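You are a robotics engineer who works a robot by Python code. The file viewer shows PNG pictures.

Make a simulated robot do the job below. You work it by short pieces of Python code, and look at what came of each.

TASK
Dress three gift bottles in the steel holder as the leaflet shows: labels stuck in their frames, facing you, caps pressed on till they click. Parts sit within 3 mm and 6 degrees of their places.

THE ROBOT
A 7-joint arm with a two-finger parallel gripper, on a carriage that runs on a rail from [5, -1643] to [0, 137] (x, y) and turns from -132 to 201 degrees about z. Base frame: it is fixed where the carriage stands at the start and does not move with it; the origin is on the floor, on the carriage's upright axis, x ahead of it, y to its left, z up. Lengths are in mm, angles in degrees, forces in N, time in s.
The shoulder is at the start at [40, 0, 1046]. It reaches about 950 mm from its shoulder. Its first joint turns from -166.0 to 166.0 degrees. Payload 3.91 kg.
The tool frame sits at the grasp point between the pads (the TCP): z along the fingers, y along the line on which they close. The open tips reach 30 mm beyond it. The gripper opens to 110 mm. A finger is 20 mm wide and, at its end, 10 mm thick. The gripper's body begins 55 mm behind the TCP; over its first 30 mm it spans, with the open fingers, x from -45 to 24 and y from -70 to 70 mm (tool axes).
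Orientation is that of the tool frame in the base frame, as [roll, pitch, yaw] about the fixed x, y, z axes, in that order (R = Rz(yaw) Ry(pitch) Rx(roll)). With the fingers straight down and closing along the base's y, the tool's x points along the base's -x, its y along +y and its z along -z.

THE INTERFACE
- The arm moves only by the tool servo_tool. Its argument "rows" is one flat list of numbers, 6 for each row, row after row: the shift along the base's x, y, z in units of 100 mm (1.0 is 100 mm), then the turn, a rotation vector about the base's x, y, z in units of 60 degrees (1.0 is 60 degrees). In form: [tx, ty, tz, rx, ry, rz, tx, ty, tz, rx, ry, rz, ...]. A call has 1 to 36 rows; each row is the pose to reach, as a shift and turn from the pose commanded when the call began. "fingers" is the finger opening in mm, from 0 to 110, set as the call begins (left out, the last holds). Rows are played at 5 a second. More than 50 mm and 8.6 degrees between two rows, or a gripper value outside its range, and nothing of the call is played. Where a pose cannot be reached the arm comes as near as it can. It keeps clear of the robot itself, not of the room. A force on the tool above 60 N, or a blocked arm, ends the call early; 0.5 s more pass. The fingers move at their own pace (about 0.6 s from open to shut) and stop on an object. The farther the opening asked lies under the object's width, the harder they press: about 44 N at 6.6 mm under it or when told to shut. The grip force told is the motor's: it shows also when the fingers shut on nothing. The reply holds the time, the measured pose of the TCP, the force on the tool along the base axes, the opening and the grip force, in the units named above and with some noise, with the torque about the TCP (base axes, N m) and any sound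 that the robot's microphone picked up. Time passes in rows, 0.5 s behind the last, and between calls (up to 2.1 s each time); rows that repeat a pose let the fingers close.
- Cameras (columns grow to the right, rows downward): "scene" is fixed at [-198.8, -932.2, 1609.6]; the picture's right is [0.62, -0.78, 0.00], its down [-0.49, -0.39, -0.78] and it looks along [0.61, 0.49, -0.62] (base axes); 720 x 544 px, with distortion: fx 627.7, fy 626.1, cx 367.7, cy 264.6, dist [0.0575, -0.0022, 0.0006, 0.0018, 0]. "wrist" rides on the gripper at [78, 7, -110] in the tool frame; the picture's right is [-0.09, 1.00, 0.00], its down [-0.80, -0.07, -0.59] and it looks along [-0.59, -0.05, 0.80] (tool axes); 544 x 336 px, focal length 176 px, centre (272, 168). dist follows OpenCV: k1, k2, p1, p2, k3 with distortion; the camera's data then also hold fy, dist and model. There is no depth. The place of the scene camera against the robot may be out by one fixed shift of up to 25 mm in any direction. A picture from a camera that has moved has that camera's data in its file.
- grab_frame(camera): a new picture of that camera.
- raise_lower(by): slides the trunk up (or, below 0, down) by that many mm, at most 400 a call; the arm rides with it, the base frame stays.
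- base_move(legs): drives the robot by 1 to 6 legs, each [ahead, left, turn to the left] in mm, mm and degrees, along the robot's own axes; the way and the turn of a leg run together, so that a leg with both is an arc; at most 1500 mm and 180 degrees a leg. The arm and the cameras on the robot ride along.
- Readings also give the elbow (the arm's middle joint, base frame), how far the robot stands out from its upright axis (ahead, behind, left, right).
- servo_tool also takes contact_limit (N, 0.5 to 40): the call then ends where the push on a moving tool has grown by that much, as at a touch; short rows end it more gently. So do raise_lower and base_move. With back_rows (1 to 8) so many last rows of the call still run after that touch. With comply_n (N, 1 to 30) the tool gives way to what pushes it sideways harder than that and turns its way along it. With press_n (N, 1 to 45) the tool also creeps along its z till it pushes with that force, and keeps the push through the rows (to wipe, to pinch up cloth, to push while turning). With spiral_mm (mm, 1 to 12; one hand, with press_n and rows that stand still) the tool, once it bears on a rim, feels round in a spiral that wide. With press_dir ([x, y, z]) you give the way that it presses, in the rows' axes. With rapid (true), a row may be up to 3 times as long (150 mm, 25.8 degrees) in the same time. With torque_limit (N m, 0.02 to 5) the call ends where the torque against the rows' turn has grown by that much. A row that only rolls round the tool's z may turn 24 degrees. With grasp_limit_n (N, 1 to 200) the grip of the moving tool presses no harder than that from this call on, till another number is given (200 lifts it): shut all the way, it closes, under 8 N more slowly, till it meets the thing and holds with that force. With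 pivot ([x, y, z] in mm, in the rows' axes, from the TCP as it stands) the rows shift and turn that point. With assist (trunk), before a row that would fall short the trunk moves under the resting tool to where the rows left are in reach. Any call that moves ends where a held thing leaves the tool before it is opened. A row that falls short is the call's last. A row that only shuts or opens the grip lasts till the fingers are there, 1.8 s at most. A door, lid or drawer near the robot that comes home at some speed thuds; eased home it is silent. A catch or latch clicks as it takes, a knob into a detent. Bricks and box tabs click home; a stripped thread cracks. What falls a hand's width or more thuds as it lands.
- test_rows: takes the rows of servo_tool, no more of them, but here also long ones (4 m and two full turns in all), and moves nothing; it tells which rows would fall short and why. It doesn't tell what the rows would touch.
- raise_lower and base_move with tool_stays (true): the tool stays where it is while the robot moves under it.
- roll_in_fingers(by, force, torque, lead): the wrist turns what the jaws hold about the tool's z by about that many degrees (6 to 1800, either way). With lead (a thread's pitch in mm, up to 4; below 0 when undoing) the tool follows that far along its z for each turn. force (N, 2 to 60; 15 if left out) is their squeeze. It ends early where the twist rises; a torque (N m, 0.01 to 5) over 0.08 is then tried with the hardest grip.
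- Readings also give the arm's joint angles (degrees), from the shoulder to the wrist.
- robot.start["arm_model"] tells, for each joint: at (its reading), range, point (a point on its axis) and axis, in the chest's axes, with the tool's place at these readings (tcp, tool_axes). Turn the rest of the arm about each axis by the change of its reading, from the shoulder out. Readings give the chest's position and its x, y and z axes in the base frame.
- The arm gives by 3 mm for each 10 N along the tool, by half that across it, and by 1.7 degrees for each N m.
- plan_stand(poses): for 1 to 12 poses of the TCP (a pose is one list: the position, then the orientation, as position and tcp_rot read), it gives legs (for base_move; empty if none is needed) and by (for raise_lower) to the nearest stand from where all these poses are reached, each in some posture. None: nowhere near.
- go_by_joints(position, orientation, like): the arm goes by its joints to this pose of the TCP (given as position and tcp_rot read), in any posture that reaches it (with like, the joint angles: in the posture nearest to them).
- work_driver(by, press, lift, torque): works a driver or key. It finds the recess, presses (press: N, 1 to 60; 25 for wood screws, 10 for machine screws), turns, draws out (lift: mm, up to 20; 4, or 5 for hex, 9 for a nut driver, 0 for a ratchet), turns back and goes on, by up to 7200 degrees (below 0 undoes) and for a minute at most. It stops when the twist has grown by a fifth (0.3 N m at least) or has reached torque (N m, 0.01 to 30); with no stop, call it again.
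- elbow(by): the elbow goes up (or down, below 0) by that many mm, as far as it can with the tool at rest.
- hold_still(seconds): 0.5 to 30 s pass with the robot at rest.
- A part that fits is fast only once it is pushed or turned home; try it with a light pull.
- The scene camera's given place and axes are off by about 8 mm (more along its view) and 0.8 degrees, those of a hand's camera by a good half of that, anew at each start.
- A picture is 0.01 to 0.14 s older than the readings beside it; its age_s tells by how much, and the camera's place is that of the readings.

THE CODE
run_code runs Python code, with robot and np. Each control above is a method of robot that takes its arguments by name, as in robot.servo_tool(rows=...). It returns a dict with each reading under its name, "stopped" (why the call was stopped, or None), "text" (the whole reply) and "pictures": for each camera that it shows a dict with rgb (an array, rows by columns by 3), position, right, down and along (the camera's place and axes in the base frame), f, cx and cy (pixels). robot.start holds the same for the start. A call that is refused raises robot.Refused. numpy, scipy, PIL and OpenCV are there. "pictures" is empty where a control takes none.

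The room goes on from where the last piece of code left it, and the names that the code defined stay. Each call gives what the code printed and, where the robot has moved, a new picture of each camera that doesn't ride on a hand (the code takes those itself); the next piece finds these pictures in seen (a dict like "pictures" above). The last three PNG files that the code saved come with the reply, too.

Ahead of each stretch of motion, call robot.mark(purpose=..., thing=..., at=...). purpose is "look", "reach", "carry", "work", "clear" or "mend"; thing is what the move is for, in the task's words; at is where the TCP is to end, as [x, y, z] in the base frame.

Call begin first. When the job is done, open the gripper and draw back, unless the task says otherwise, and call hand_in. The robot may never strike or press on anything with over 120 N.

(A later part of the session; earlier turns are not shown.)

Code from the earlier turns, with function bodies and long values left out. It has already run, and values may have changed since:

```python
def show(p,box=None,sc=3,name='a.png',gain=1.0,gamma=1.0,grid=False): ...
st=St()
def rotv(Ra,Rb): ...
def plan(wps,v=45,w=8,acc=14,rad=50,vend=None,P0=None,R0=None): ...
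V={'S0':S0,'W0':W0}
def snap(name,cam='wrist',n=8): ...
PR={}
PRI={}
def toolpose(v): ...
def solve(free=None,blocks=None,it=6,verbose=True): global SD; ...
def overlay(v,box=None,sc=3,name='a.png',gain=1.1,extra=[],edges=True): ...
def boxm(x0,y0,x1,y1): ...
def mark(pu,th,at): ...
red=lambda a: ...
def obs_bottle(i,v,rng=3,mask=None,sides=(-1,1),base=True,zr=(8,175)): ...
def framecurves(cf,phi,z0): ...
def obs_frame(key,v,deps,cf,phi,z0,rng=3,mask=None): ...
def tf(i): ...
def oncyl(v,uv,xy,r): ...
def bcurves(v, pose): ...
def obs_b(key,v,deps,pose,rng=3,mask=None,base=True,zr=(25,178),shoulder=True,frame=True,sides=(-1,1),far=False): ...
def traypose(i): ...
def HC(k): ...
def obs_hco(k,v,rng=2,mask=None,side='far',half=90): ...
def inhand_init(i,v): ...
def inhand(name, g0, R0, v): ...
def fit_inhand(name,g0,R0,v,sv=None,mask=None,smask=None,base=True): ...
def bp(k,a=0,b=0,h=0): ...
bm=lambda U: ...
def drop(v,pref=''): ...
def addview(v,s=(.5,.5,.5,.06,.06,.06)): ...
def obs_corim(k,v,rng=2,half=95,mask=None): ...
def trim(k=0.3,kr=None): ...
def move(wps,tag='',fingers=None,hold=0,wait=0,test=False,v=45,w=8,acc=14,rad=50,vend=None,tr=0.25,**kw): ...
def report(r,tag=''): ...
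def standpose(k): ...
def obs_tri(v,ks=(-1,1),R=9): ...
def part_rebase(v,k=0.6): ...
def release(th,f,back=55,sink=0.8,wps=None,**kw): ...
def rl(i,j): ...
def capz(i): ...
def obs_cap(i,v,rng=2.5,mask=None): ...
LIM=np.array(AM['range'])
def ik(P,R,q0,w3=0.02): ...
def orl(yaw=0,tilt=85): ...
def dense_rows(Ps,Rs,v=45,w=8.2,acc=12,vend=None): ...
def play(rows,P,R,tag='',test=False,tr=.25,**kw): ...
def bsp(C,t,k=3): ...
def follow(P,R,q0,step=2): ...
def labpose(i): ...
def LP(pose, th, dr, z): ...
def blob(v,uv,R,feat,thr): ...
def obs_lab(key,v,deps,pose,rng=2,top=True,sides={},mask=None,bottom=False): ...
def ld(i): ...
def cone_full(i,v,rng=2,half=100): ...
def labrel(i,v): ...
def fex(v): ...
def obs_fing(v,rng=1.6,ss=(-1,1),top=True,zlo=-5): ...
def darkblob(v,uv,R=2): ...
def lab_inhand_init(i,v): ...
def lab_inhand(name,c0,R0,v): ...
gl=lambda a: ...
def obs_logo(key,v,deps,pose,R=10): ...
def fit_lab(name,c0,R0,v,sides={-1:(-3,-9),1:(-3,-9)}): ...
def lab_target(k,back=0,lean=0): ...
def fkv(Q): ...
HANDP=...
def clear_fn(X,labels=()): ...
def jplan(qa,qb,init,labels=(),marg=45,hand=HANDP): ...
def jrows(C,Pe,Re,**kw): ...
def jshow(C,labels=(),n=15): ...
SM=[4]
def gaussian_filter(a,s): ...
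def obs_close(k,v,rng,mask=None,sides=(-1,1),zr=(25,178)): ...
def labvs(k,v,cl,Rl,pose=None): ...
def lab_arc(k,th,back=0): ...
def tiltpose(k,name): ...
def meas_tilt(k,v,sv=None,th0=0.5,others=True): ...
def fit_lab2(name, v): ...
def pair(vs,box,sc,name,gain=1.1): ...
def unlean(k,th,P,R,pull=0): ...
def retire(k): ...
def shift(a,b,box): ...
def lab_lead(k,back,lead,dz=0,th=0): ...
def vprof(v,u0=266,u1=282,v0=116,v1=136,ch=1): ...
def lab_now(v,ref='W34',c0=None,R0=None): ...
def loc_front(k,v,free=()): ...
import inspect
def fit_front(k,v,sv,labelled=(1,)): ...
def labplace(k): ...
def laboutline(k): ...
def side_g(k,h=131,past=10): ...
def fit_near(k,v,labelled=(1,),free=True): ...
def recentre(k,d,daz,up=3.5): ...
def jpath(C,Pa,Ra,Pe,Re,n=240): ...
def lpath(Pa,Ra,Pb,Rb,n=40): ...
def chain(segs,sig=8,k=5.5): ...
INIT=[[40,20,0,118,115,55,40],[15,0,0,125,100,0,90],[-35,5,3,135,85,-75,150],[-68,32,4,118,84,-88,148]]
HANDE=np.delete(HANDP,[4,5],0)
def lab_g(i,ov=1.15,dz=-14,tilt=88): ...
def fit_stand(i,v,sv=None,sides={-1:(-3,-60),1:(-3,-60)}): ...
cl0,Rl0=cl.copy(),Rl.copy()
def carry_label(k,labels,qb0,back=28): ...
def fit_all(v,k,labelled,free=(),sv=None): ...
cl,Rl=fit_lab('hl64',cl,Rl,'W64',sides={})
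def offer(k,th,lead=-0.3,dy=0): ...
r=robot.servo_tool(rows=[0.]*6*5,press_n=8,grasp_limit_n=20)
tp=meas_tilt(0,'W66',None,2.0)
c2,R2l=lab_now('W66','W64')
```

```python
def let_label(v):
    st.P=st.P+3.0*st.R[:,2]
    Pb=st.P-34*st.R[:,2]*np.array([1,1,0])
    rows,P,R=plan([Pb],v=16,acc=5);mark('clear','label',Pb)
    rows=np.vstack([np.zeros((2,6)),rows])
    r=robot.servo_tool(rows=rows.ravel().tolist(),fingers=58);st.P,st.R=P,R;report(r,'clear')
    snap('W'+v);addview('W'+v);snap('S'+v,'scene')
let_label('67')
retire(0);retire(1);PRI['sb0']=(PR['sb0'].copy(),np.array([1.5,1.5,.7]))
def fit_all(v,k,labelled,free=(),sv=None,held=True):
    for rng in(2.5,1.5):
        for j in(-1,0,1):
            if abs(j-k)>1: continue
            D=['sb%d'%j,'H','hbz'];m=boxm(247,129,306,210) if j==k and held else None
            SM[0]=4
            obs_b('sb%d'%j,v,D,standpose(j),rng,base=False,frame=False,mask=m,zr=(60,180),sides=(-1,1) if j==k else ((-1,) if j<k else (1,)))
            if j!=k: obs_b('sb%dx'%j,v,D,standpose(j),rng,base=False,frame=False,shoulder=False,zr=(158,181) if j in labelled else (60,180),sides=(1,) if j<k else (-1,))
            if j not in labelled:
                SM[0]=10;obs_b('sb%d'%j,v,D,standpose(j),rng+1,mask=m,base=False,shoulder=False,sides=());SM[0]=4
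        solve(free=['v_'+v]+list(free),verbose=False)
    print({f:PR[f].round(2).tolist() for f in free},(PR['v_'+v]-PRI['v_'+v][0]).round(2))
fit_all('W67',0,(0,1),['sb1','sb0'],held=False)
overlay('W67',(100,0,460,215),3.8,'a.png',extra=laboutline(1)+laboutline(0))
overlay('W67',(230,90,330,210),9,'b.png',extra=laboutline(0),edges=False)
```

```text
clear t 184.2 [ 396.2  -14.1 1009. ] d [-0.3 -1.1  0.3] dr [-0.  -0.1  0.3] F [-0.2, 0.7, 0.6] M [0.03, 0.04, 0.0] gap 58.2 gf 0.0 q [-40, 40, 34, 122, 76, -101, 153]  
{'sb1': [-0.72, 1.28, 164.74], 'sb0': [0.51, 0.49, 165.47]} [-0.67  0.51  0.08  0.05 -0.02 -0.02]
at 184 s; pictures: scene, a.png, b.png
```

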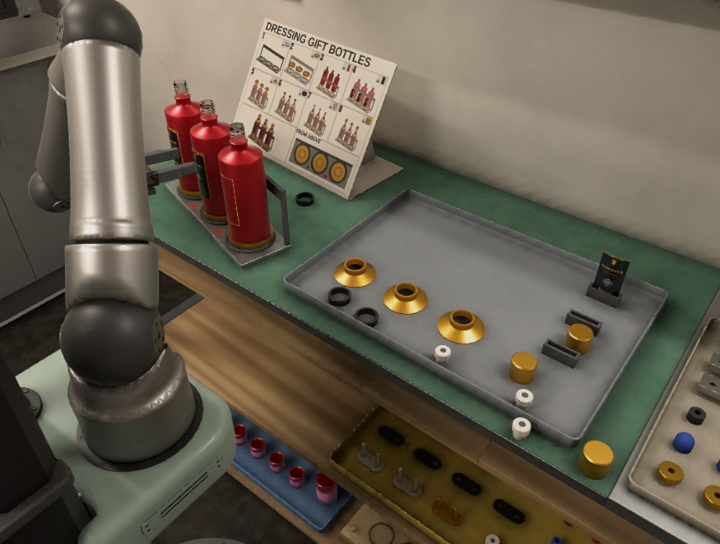

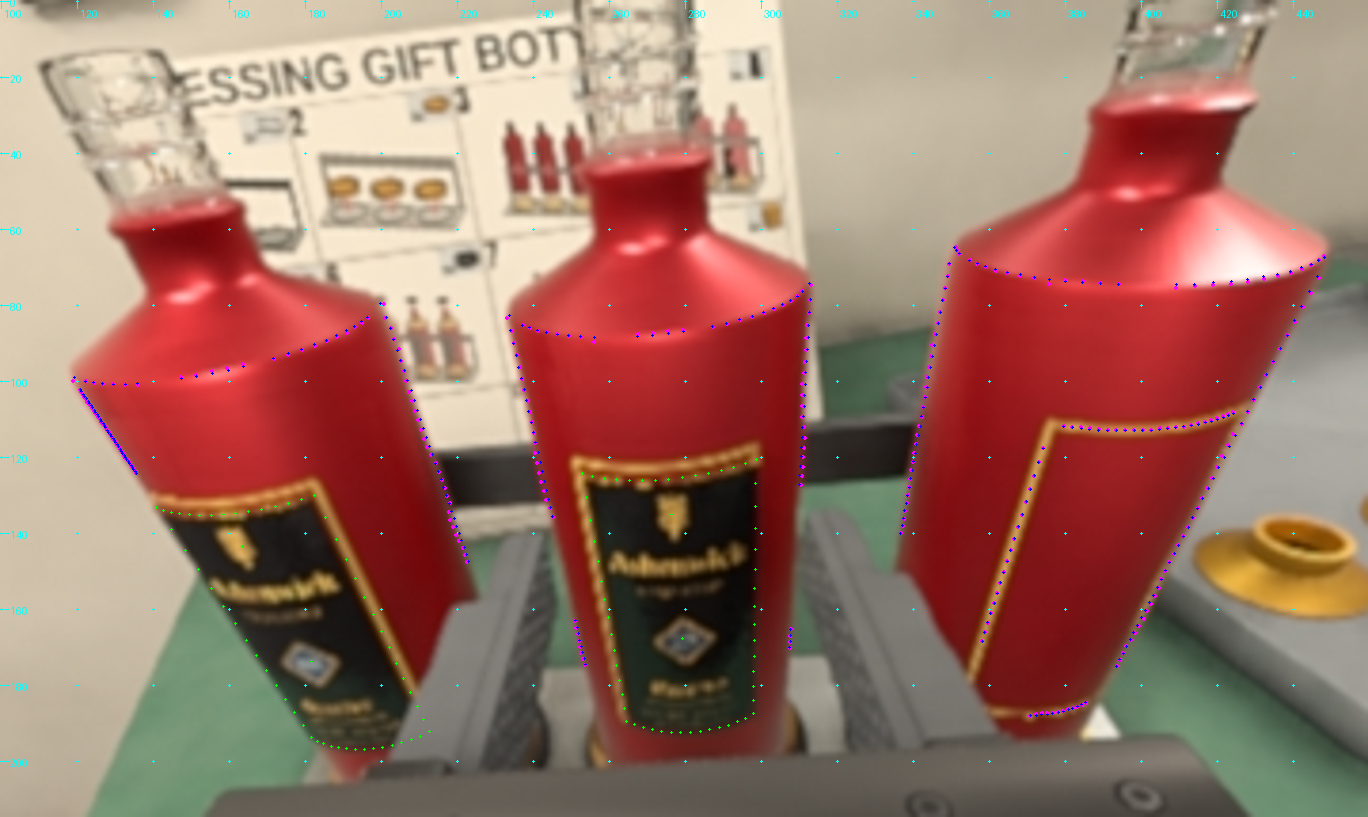

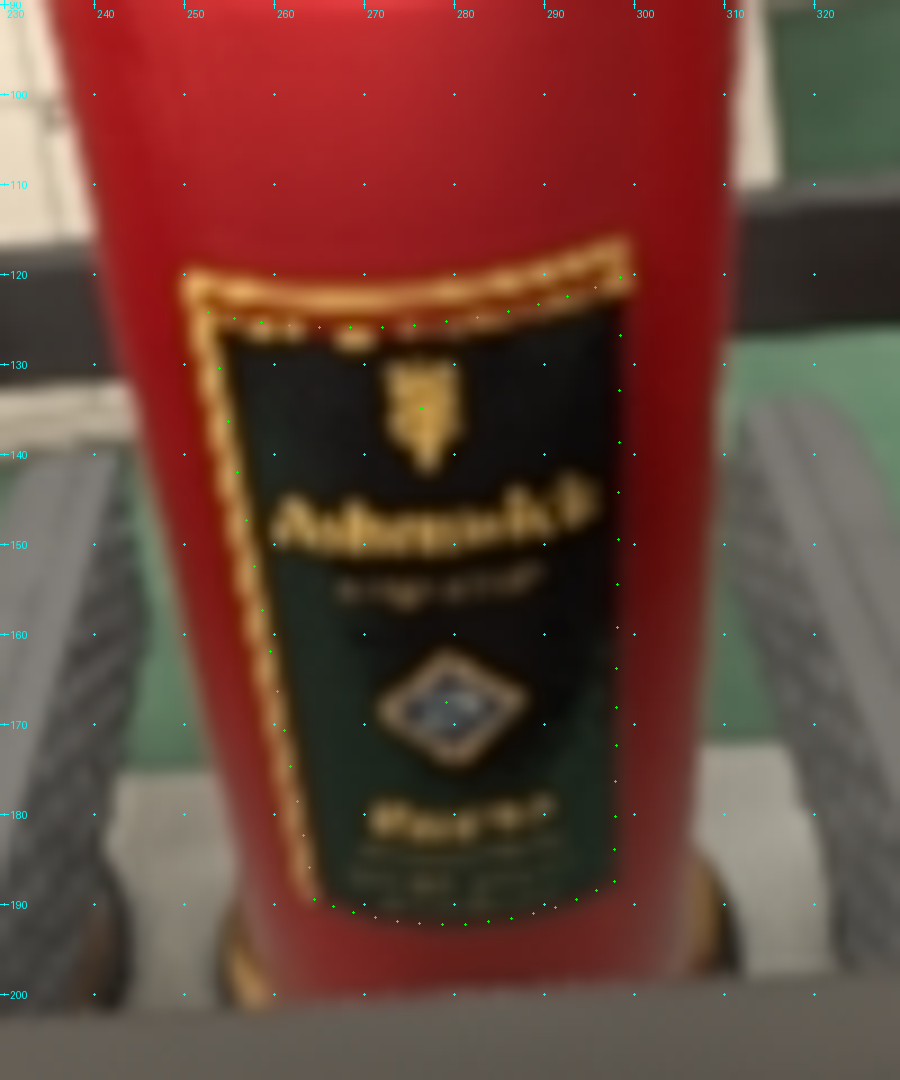

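```python
part_rebase('W67',0.4)
qn=np.array(st.last['joint angles'])
Pg,Rg=lab_g(2);Ppre=Pg-34*Rg[:,2]+[0,0,20]
qb,e=ik(Ppre,Rg,[44,55,-5,90,128,70,25]);print(qb.round(0),e,ik(Pg,Rg,qb)[0].round(0))
C=jplan(qn,qb,INIT[::-1],labels=(2,),hand=HANDE);jshow(C,(2,),9)
Ps,Rs=chain([jpath(C,st.P,st.R,Ppre,Rg)],sig=7)
rows,P,R=dense_rows(Ps,Rs);print(len(rows))
cc=clear_fn(P[:,None]+np.einsum('nij,kj->nki',R,HANDE),(2,)).min(1).round(0);print(cc)
t=play(rows,P,R,'test',test=True)
if 'every row' in t['text'] and len(rows)<=36 and cc.min()>5:
    mark('reach','label',Ppre)
    r=play(rows,P,R,'to label')
    snap('W68');addview('W68');snap('S68','scene');fit_stand(2,'W68');overlay('W68',(230,90,330,205),10,'a.png')
```

```text
[ 42.  55.  -4.  88. 129.  65.  30.] 0.001274004475501095 [ 40.  60.  -3.  81. 130.  62.  30.]
[ -40.   40.   34.  122.   76. -101.  153.] tip [ 425.  -20. 1007.] z [ 0.97 -0.24 -0.08] clear 16.0
[-44.  15.  29. 132.  90. -85. 151.] tip [ 386.  -82. 1083.] z [ 0.94 -0.26 -0.2 ] clear 46.0
[-41.  -3.  21. 137.  96. -71. 145.] tip [ 394. -163. 1137.] z [ 0.91 -0.3  -0.28] clear 36.0
[-30. -12.  13. 138.  99. -55. 130.] tip [ 432. -252. 1145.] z [ 0.84 -0.35 -0.41] clear 32.0
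[-12. -11.   5. 136. 103. -32. 107.] tip [ 487. -349. 1116.] z [ 0.75 -0.32 -0.57] clear 103.0
[  7.  -1.  -1. 130. 108.  -5.  82.] tip [ 543. -456. 1081.] z [ 0.74 -0.2  -0.64] clear 127.0
[ 23.  14.  -5. 122. 114.  22.  59.] tip [ 595. -562. 1045.] z [ 0.83 -0.06 -0.56] clear 85.0
[ 35.  33.  -5. 109. 121.  47.  41.] tip [ 643. -664. 1006.] z [ 0.94  0.02 -0.33] clear 36.0
[ 42.  55.  -4.  88. 129.  65.  30.] tip [ 688. -761.  959.] z [ 1.    0.02 -0.03] clear -16.0
24
[ 19.  27.  40.  45.  48.  43.  41.  53.  80.  85. 105. 137. 175. 187.
 175. 161. 148. 134. 110.  72.  40.  25.  12.   8.]
test 24 rows every row is in reach
to label t 189.7 [ 658.5 -762.5  959.8] d [-0. -1.  0.] dr [ 0.1  0.  -0.1] F [0.0, -0.2, 0.1] M [-0.05, 0.02, 0.03] gap 58.2 gf 0.0 q [33, 56, -17, 88, 135, 71, 36]  
la2 [ 7.2128e+02 -7.6040e+02  1.8095e+02 -2.0000e-02 -1.0000e-02] +- [0.11 0.12 0.43 0.22 0.15]
[-0.2  -0.53  0.07 -0.02  0.   -0.  ]
tip in label frame (x<0 = past the corner) [33.06  1.62  7.27] per finger [np.float64(33.04), np.float64(33.08)] rot [ 0.09 -3.02 -0.05]
at 190 s; pictures: scene, a.png
```

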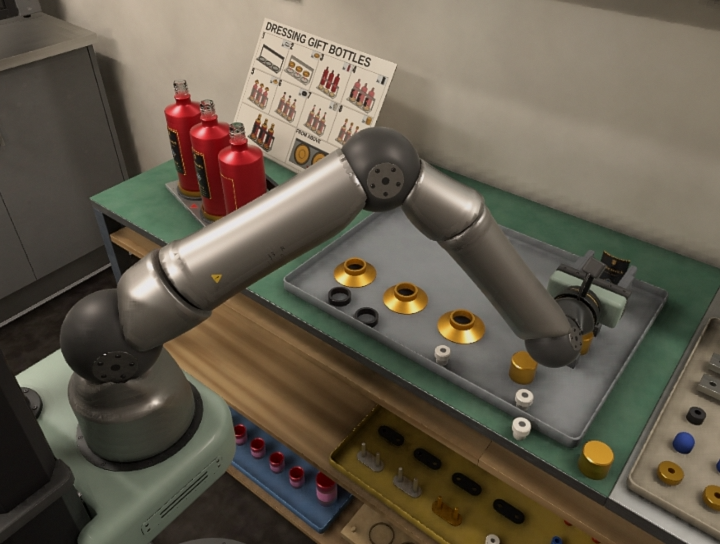

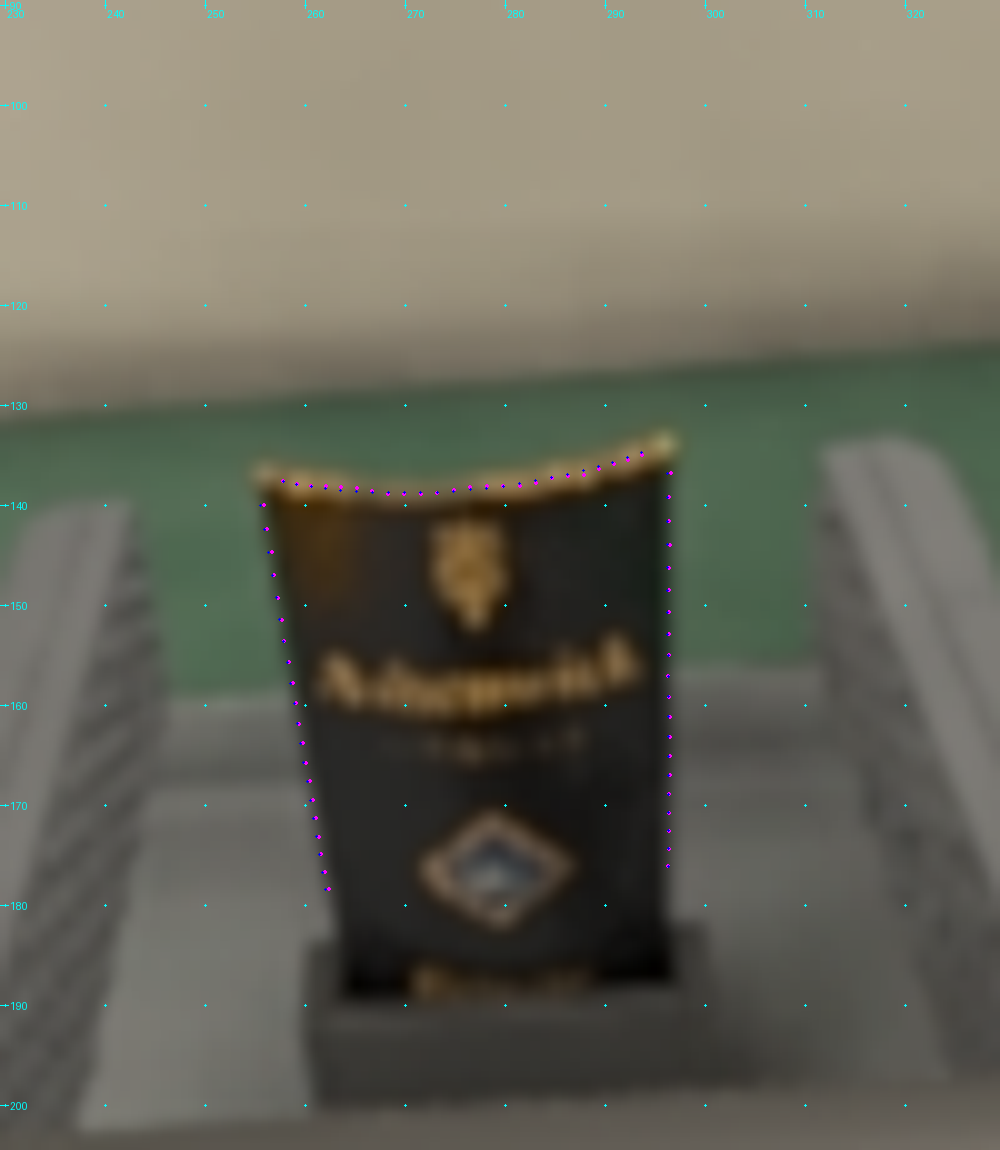

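```python
part_rebase('W68',0.7)
Pg,Rg=lab_g(2);mark('reach','label',Pg)
r=move([(Pg-10*Rg[:,2]+[0,0,2],Rg),(Pg,Rg)],'at label',v=16,acc=7,rad=8)
snap('W69');addview('W69');fit_stand(2,'W69',sides={-1:(-2,-50),1:(-2,-50)});overlay('W69',(220,90,340,205),9,'a.png')
```

```text
at label t 191.0 [ 693.  -759.4  937.4] d [ 0.6  1.5 -1.2] dr [0.1 0.1 0.2] F [-0.3, 0.9, 0.9] M [-0.01, -0.06, -0.02] gap 58.2 gf 0.0 q [31, 61, -17, 82, 137, 68, 36]  
la2 [ 7.2126e+02 -7.6042e+02  1.8090e+02  3.0000e-02 -7.0000e-02] +- [0.1  0.09 0.38 0.2  0.13]
[-0.22 -0.61  0.54 -0.01  0.   -0.  ]
tip in label frame (x<0 = past the corner) [ -1.52  -0.97 -14.69] per finger [np.float64(-1.45), np.float64(-1.6)] rot [ 0.11 -2.87  0.2 ]
at 191 s; pictures: scene, a.png
```

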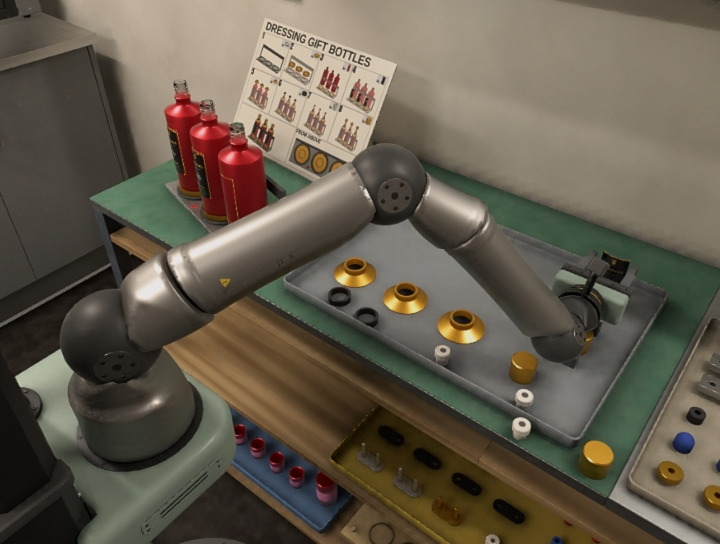

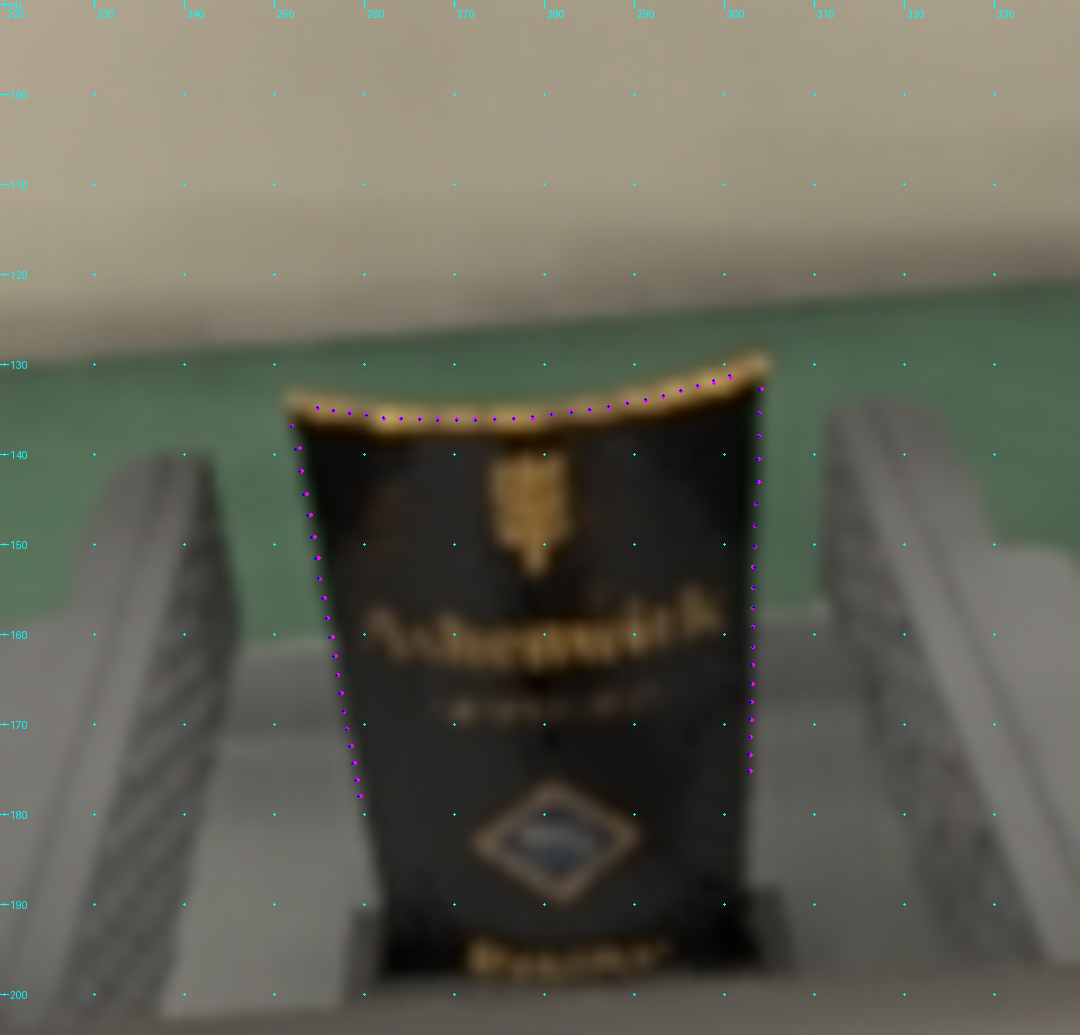

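```python
D=np.array([-.3,-.8,0]);r=robot.servo_tool(rows=(np.r_[D/100,0,0,0].tolist())*3,fingers=30,grasp_limit_n=10);st.P=st.P+D;report(r,'grip')
snap('W70');addview('W70')
c0,R0=lab_inhand_init(2,'W69');cl,Rl=fit_lab('hl70',c0+[0,-.7,.2],R0,'W70',sides={-1:(-28,-50),1:(-28,-50)})
print(cl.round(2),rotv(Rl0,Rl).round(2));overlay('W70',(220,90,340,205),9,'a.png')
print(shift('W69','W70',(258,125,298,195)),shift('W69','W70',(330,100,480,190)))
part_rebase('W70',0.3)
rows,P,R,ok=carry_label(-1,(),[-59,29,4,140,79,-84,168],back=26);follow(P,R,st.last['joint angles'],2)
```

```text
grip t 192.5 [ 692.9 -760.5  938.1] d [ 0.6  0.8 -0.2] dr [-0.2 -0.2 -0.2] F [-0.2, -0.7, 0.8] M [-0.01, 0.02, 0.02] gap 45.3 gf 9.3 q [31, 61, -17, 82, 137, 69, 36]  ['mean force: [-0.25, -0.13, -0.03]']
hl70 [ 0.13 -0.36 -0.07 -0.29  0.33 -0.76] +- [0.42 0.16 0.32 0.32 0.53 0.98] tip in label [ -1.5    0.04 -14.61]
[14.54 -0.   27.88] [-1.38  2.84  0.17]
[-1.1   0.21] [-1.86  1.02]
[ 31.  56. -18.  83. 135.  66.  40.] [-62.  28.   5. 143.  79. -88. 171.] 0.0 0.0 [-58.  27.   3. 142.  74. -83. 168.]
32
[[722.0, -760.0, 863.0], [722.0, -760.0, 879.0], [721.0, -759.0, 899.0], [719.0, -747.0, 908.0], [715.0, -724.0, 916.0], [708.0, -691.0, 927.0]]
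[-31. -14.   5.  15.  23.  33.  47.  60.  74.  87.  99. 112. 124.  99.
  75.  68.  63.  72.  62.  46.  37.  27.  40.  43.  48.  55.  42.  36.
  29.  21.  17.  16.]
test 32 rows every row is in reach
0 [ 722. -761.  944.] z [ 1.    0.02 -0.03] q [ 31.  61. -17.  82. 136.  68.  37.] 0.0 bodymin 902.0
2 [ 722. -759.  980.] z [ 1.    0.02 -0.03] q [ 31.  57. -17.  83. 135.  67.  39.] 0.0 bodymin 938.0
4 [ 718. -723.  997.] z [ 0.99  0.09 -0.06] q [ 29.  52. -18.  88. 131.  68.  39.] 0.0 bodymin 957.0
6 [ 706. -647. 1022.] z [ 0.97  0.21 -0.1 ] q [ 24.  45. -18.  96. 125.  69.  38.] 0.0 bodymin 983.0
8 [ 690. -560. 1048.] z [ 0.93  0.33 -0.14] q [ 19.  37. -18. 104. 120.  68.  38.] 0.0 bodymin 1013.0
10 [ 673. -474. 1073.] z [ 0.88  0.43 -0.19] q [ 14.  29. -16. 111. 115.  64.  39.] 0.0 bodymin 1041.0
12 [ 655. -388. 1098.] z [ 0.82  0.52 -0.24] q [  7.  21. -14. 115. 111.  58.  40.] 0.0 bodymin 1070.0
14 [ 634. -304. 1124.] z [ 0.76  0.57 -0.3 ] q [  1.  14. -11. 118. 106.  49.  42.] 0.0 bodymin 1098.0
16 [ 608. -223. 1149.] z [ 0.72  0.59 -0.37] q [ -6.   7.  -7. 119. 102.  38.  47.] 0.0 bodymin 1127.0
18 [ 573. -146. 1170.] z [ 0.7   0.56 -0.43] q [-13.   2.  -0. 120.  97.  24.  56.] 0.0 bodymin 1152.0
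20 [ 523.  -77. 1179.] z [ 0.74  0.49 -0.47] q [-21.  -3.   8. 121.  95.   5.  70.] 0.0 bodymin 1166.0
22 [ 459.  -36. 1163.] z [ 0.8   0.35 -0.49] q [-28.  -5.  18. 125.  94. -18.  91.] 0.0 bodymin 1157.0
24 [ 411.  -38. 1125.] z [ 0.87  0.16 -0.47] q [-33.  -2.  26. 130.  92. -41. 113.] 0.0 bodymin 1122.0
26 [ 389.  -68. 1080.] z [ 0.93 -0.05 -0.37] q [-39.   6.  29. 135.  88. -64. 136.] 0.0 bodymin 1068.0
28 [ 388. -106. 1036.] z [ 0.96 -0.19 -0.18] q [-44.  20.  26. 140.  82. -84. 157.] 0.0 bodymin 1007.0
30 [ 393. -130. 1007.] z [ 0.97 -0.22 -0.06] q [-46.  29.  22. 143.  77. -95. 167.] 0.0 bodymin 967.0
31 [ 394. -133. 1003.] z [ 0.97 -0.22 -0.04] q [-46.  30.  21. 143.  76. -96. 169.] 0.0 bodymin 962.0
at 193 s; pictures: scene, a.png
```

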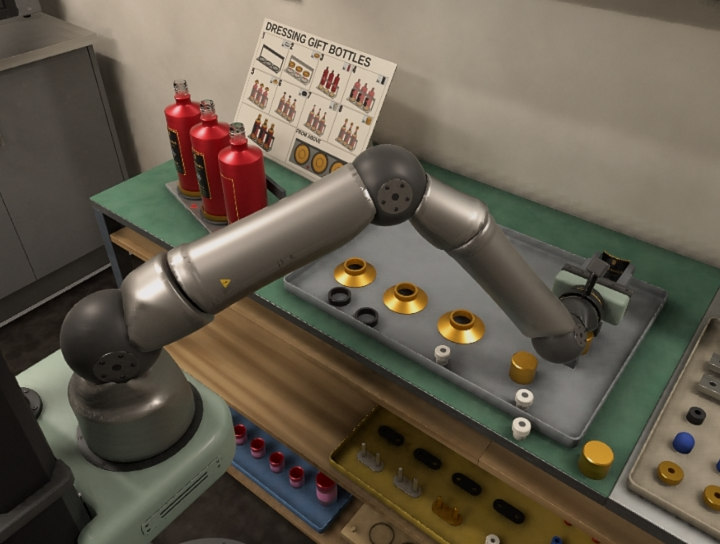

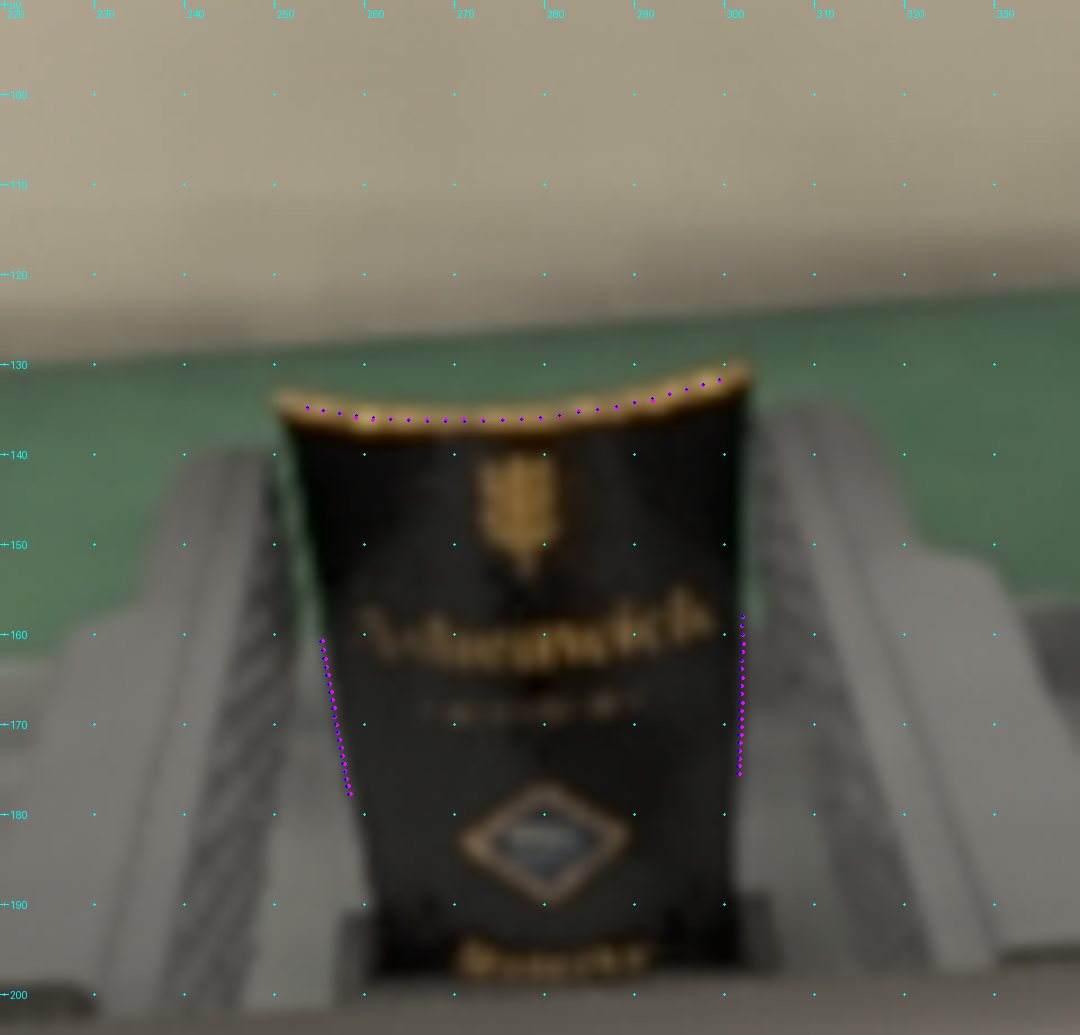

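```python
src=inspect.getsource(jplan).replace("hand=HANDP):","hand=HANDP,q4=141):").replace("Q[:,3]-141","Q[:,3]-q4");exec(src)
qn=np.array(st.last['joint angles']);Pu=st.P+[0,0,48];qa,e=ik(Pu,st.R,qn)
Pe,Re=lab_target(-1,24);qb,e2=ik(Pe,Re,[-50,29,15,140,79,-90,168]);print(qb.round(0),e2)
C=jplan(qa,qb,[[34,25,-8,115,122,50,40],[22,-5,0,140,120,5,60],[-15,-20,10,144,115,-35,95],[-48,10,15,144,90,-75,150]],labels=(),hand=HANDP,q4=143.5,marg=35);jshow(C,(),15)
```

```text
[-52.  29.  15. 143.  77. -93. 170.] 0.0009080365598710783
[ 31.  56. -18.  83. 135.  66.  40.] tip [ 722. -761.  985.] z [ 1.    0.02 -0.03] clear 10.0
[ 29.  45. -16.  93. 124.  55.  44.] tip [ 700. -716. 1003.] z [ 0.97  0.02 -0.24] clear 32.0
[ 25.  34. -14. 102. 116.  42.  49.] tip [ 674. -669. 1013.] z [ 0.91 -0.   -0.41] clear 47.0
[ 21.  26. -12. 110. 110.  28.  56.] tip [ 645. -622. 1017.] z [ 0.83 -0.06 -0.55] clear 59.0
[ 16.  18. -10. 116. 106.  13.  63.] tip [ 616. -575. 1019.] z [ 0.75 -0.15 -0.65] clear 66.0
[  9.  12.  -7. 122. 103.  -2.  71.] tip [ 584. -528. 1020.] z [ 0.67 -0.24 -0.7 ] clear 70.0
[  2.   8.  -5. 128. 101. -15.  80.] tip [ 550. -479. 1019.] z [ 0.61 -0.34 -0.72] clear 71.0
[ -7.   5.  -2. 133. 100. -28.  90.] tip [ 514. -431. 1017.] z [ 0.57 -0.42 -0.7 ] clear 68.0
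[-16.   3.   1. 137. 100. -40. 100.] tip [ 479. -384. 1016.] z [ 0.57 -0.49 -0.66] clear 64.0
[-25.   3.   4. 140. 100. -51. 110.] tip [ 446. -338. 1016.] z [ 0.6  -0.54 -0.59] clear 52.0
[-34.   5.   8. 143. 101. -60. 121.] tip [ 415. -291. 1015.] z [ 0.66 -0.54 -0.52] clear 34.0
[-42.   9.  12. 144. 100. -69. 132.] tip [ 388. -246. 1014.] z [ 0.74 -0.52 -0.43] clear 45.0
[-49.  14.  15. 145.  97. -77. 144.] tip [ 371. -205. 1012.] z [ 0.83 -0.45 -0.32] clear 33.0
[-52.  21.  16. 144.  90. -84. 157.] tip [ 372. -167. 1010.] z [ 0.92 -0.35 -0.19] clear 30.0
[-52.  29.  15. 143.  77. -93. 170.] tip [ 396. -133. 1003.] z [ 0.97 -0.22 -0.04] clear 14.0
at 193 s; pictures: none, as the robot has not moved
```

```python
Ps,Rs=chain([lpath(st.P,st.R,Pu,st.R),jpath(C,Pu,st.R,Pe,Re)],sig=7)
rows,P,R=dense_rows(Ps,Rs,acc=10,vend=(15,10))
print([(p+r@(cl+Rl@[0,0,-96])).round(0).tolist() for p,r in zip(P[:7],R[:7])])
t=play(rows,P,R,'test',test=True)
if 'every row' in t['text'] and len(rows)<=36:
    mark('carry','label',P[-1])
    r=play(rows,P,R,'carry')
    snap('W71');addview('W71');snap('S71','scene');show(V['W71'],None,2.5,'a.png')
```

```text
[[722.0, -760.0, 863.0], [722.0, -760.0, 879.0], [721.0, -759.0, 900.0], [712.0, -750.0, 909.0], [697.0, -732.0, 917.0], [674.0, -705.0, 927.0], [644.0, -670.0, 937.0]]
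test 26 rows every row is in reach
carry t 198.2 [ 366.6 -126.6 1004.9] d [-0.5  0.2  0.4] dr [-0.2 -0.1 -0.1] F [0.0, 0.4, -0.8] M [-0.01, 0.02, 0.01] gap 45.3 gf 9.7 q [-48, 30, 20, 143, 77, -95, 169]
at 198 s; pictures: scene, a.png
```

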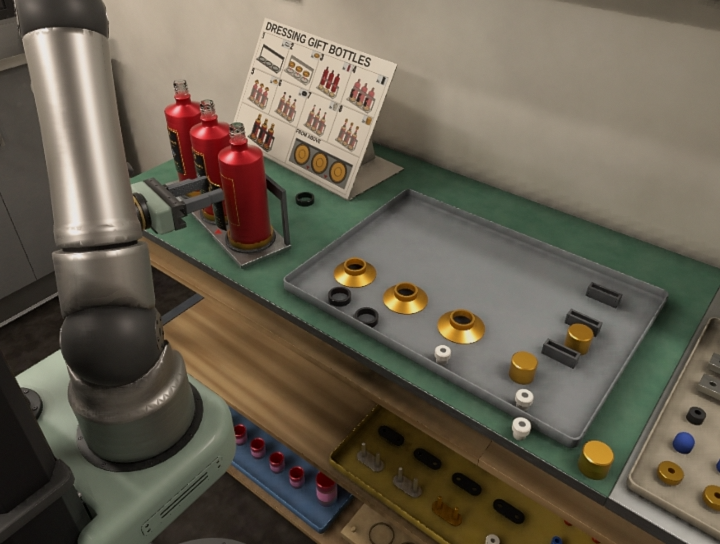

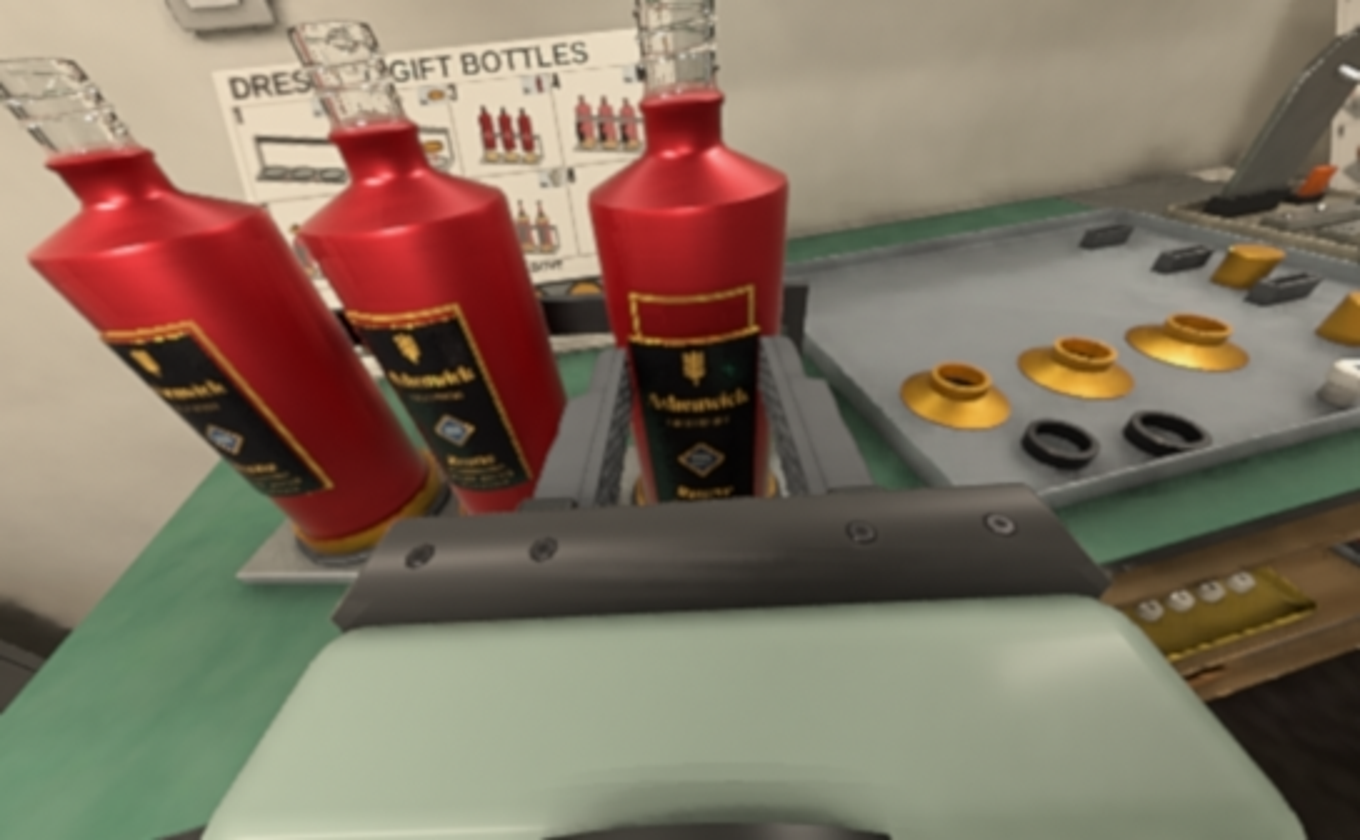

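```python
fit_all('W71',-1,(0,1),['sb0','sb-1'])
cl,Rl=fit_lab('hl71',cl,Rl,'W71',sides={})
labvs(-1,'W71',cl,Rl);overlay('W71',(0,0,360,235),3.8,'a.png',extra=laboutline(1)+laboutline(0))
print(toolpose('W71')[0].round(1),st.P.round(1))
```

```text
{'sb0': [0.42, 0.62, 165.47], 'sb-1': [1.26, -0.82, 166.23]} [-0.51  0.46 -1.18  0.    0.    0.  ]
hl71 [ 0.02  0.06 -0.03  0.07  0.11  0.18] +- [0.53 0.22 0.38 0.38 0.53 1.11] tip in label [-1.530e+00 -1.000e-02 -1.459e+01]
label vs place: top [25.24 -0.41 -0.74] bottom [24.87  0.03 -0.73] rot [0.27 0.22 0.1 ]
[ 366.1 -126.1 1003.7] [ 366.9 -126.7 1004.5]
at 198 s; pictures: a.png
```

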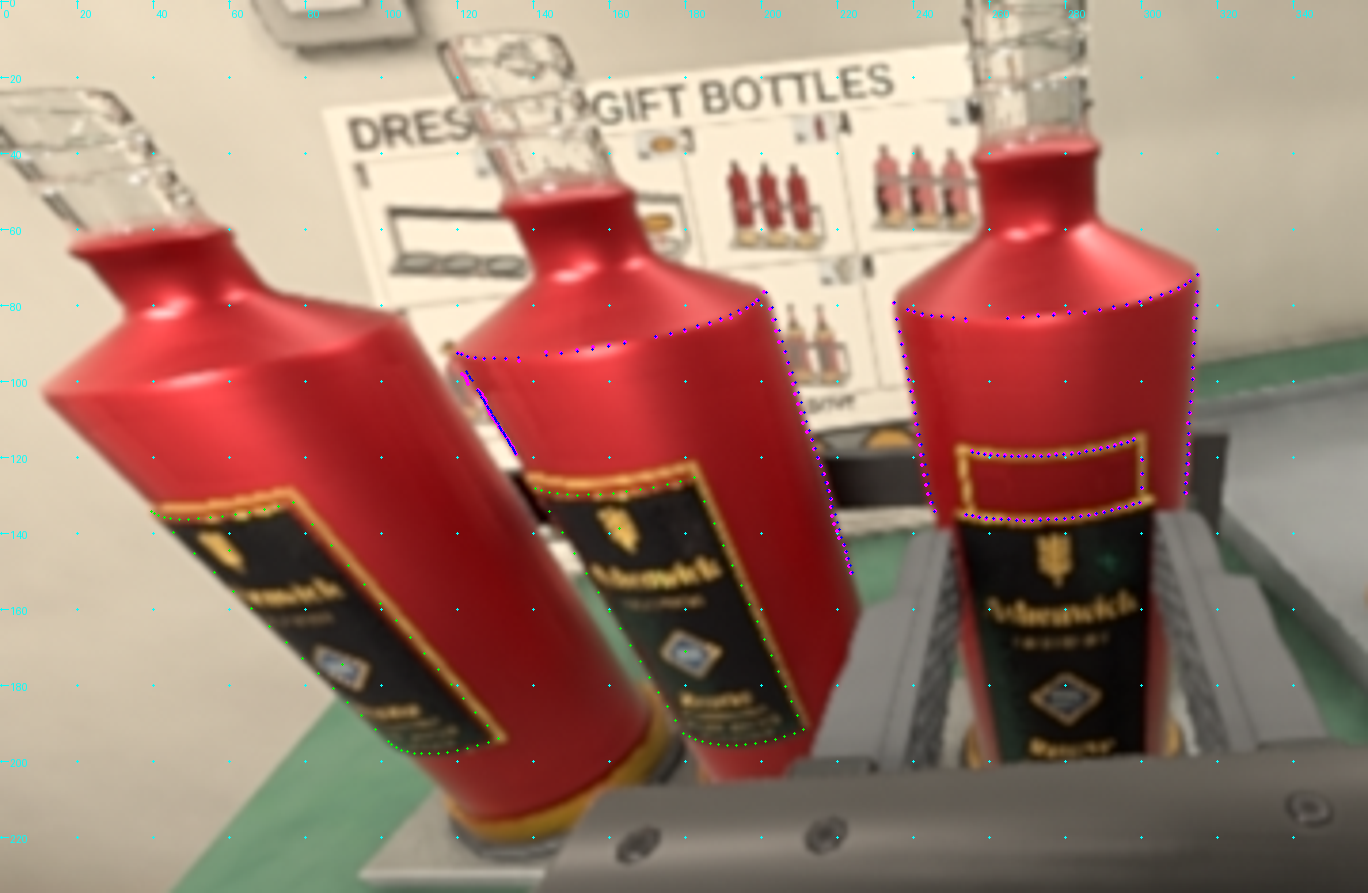

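```python
part_rebase('W71',0.7)
PR['sb-1'][2]-=.6
r=offer(-1,2.0,lead=-0.1)
PR['sb-1'][2]+=.6
snap('W72');addview('W72');snap('S72','scene')
tp=meas_tilt(-1,'W72',None,2.0)
c2,R2l=lab_now('W72','W71');labvs(-1,'W72',c2,R2l,tp);show(V['W72'],(200,60,360,220),7,'a.png')
```

```text
offer t 199.9 [ 395.1 -133.2 1009.6] d [-0.3 -0.2  1.6] dr [ 0.1 -0.1  0.2] F [-2.9, 1.4, -1.3] M [0.03, 0.0, 0.04] gap 45.4 gf 12.7 q [-44, 28, 18, 141, 73, -90, 166]  
tlW72 [ 1.59 -0.07  0.26  0.05  0.03] +- [0.1  0.15 0.83 0.37 0.38]
W72 label moved in hand [ 0.08  0.02 -0.07 -0.01  0.78  0.01]
label vs place: top [ 0.3  -0.54  0.67] bottom [-0.32 -0.59  0.67] rot [-0.03  0.37 -0.62]
at 200 s; pictures: scene, a.png
```

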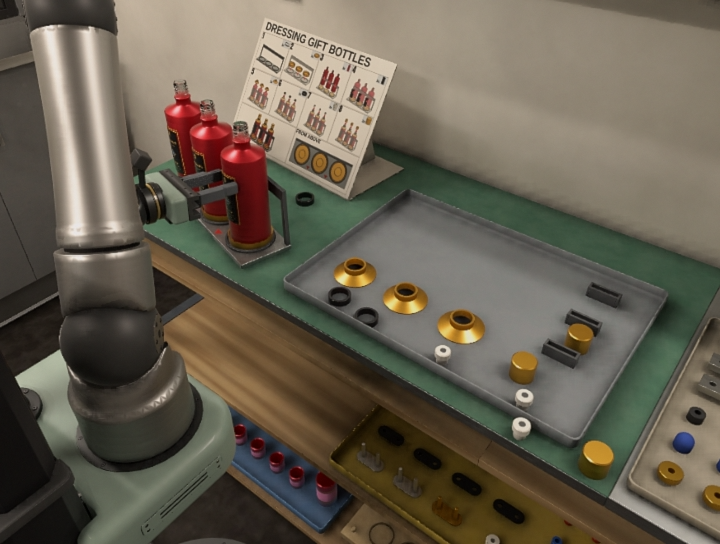

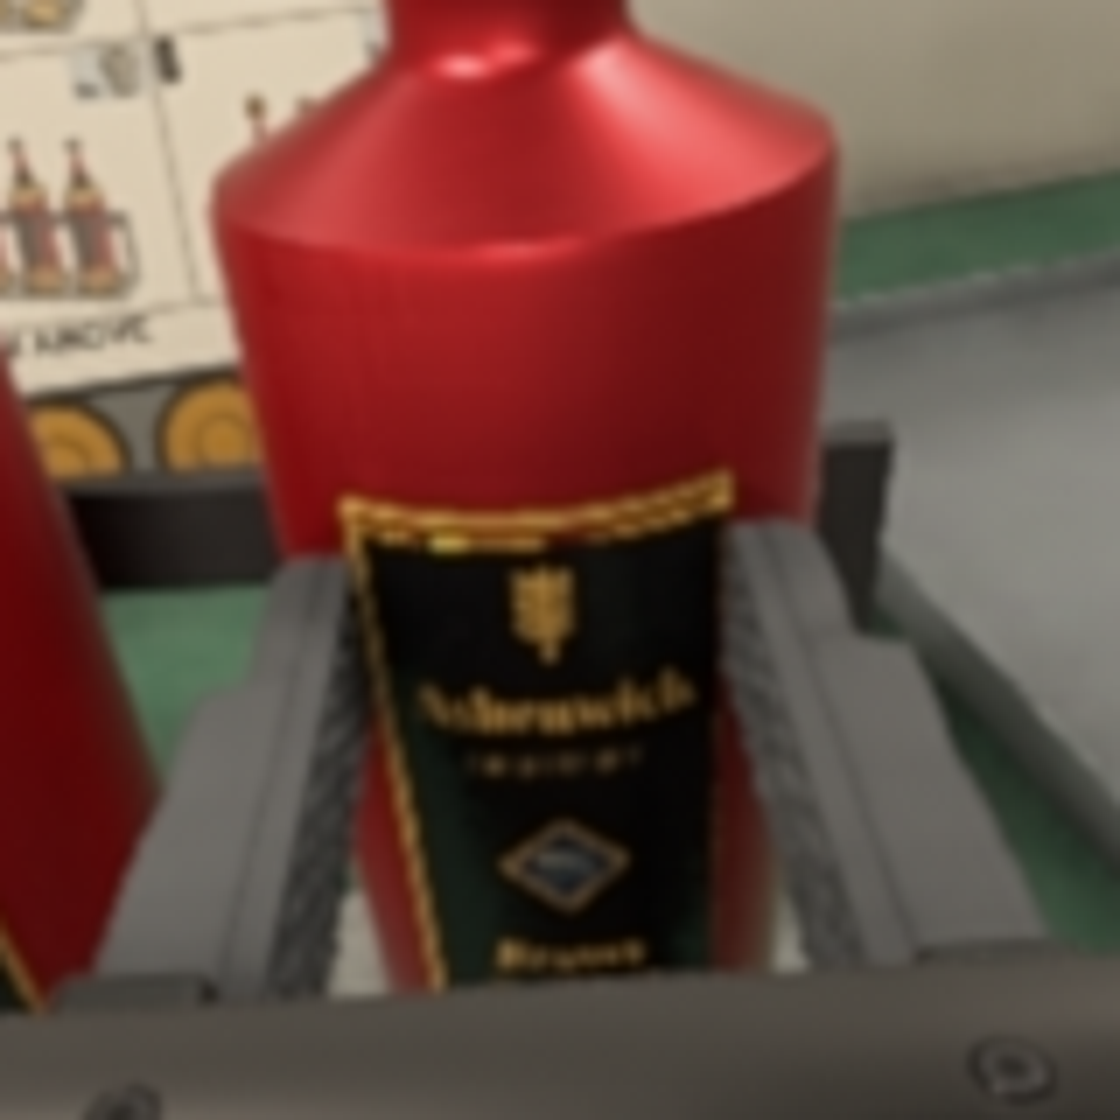

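```python
r=robot.servo_tool(rows=[0.]*6*5,press_n=8,grasp_limit_n=20);report(r,'press')
snap('W73');addview('W73');snap('S73','scene')
tp=meas_tilt(-1,'W73',None,1.8)
c2,R2l=lab_now('W73','W71');labvs(-1,'W73',c2,R2l,tp)
P_,R_=toolpose('W73');c_,Rb_=tp();top=c_+Rb_@[np.sqrt(41**2-22.2**2),0,(PR['frd'][1]+PR['frd'][2])/2+PR['lad'][2]/2];err=Rb_.T@(P_+R_@c2-top)
if np.abs(err).max()<1.4 and r['force'][0]<-5:
    let_label('74')
    retire(-1);PRI['sb-1']=(PR['sb-1'].copy(),np.array([1.5,1.5,.7]))
    fit_all('W74',-1,(0,1,-1),['sb-1'],held=False)
    overlay('W74',(0,0,360,235),3.8,'a.png',extra=laboutline(1)+laboutline(0)+laboutline(-1))
    overlay('W74',(230,90,330,210),9,'b.png',extra=laboutline(-1),edges=False)
```

```text
press t 201.5 [ 395.  -132.9 1009.3] d [-0.4  0.1  1.3] dr [ 0.2 -0.   0.1] F [-9.0, 1.9, -0.4] M [0.0, 0.0, -0.01] gap 45.3 gf 16.7 q [-44, 28, 18, 141, 73, -90, 166]  ['mean force: [-7.41, 1.68, -0.82]']
tlW73 [ 1.54 -0.06  0.22  0.01  0.02] +- [0.1  0.15 0.83 0.37 0.38]
W73 label moved in hand [ 0.09  0.04 -0.07  0.02  0.9   0.01]
label vs place: top [ 0.34 -0.6   0.64] bottom [-0.25 -0.6   0.64] rot [-0.01  0.35 -0.68]
clear t 204.1 [ 364.2 -126.8 1009.4] d [-1.1 -1.1  1.7] dr [ 0.2 -0.1  0.2] F [0.1, 0.4, -0.6] M [0.04, 0.02, 0.01] gap 58.2 gf 0.1 q [-47, 28, 21, 143, 78, -92, 167]  ['heard: thud']
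{'sb-1': [1.36, -0.76, 166.23]} [-0.96  0.49 -1.16 -0.02  0.    0.04]
at 205 s; pictures: scene, a.png, b.png
```

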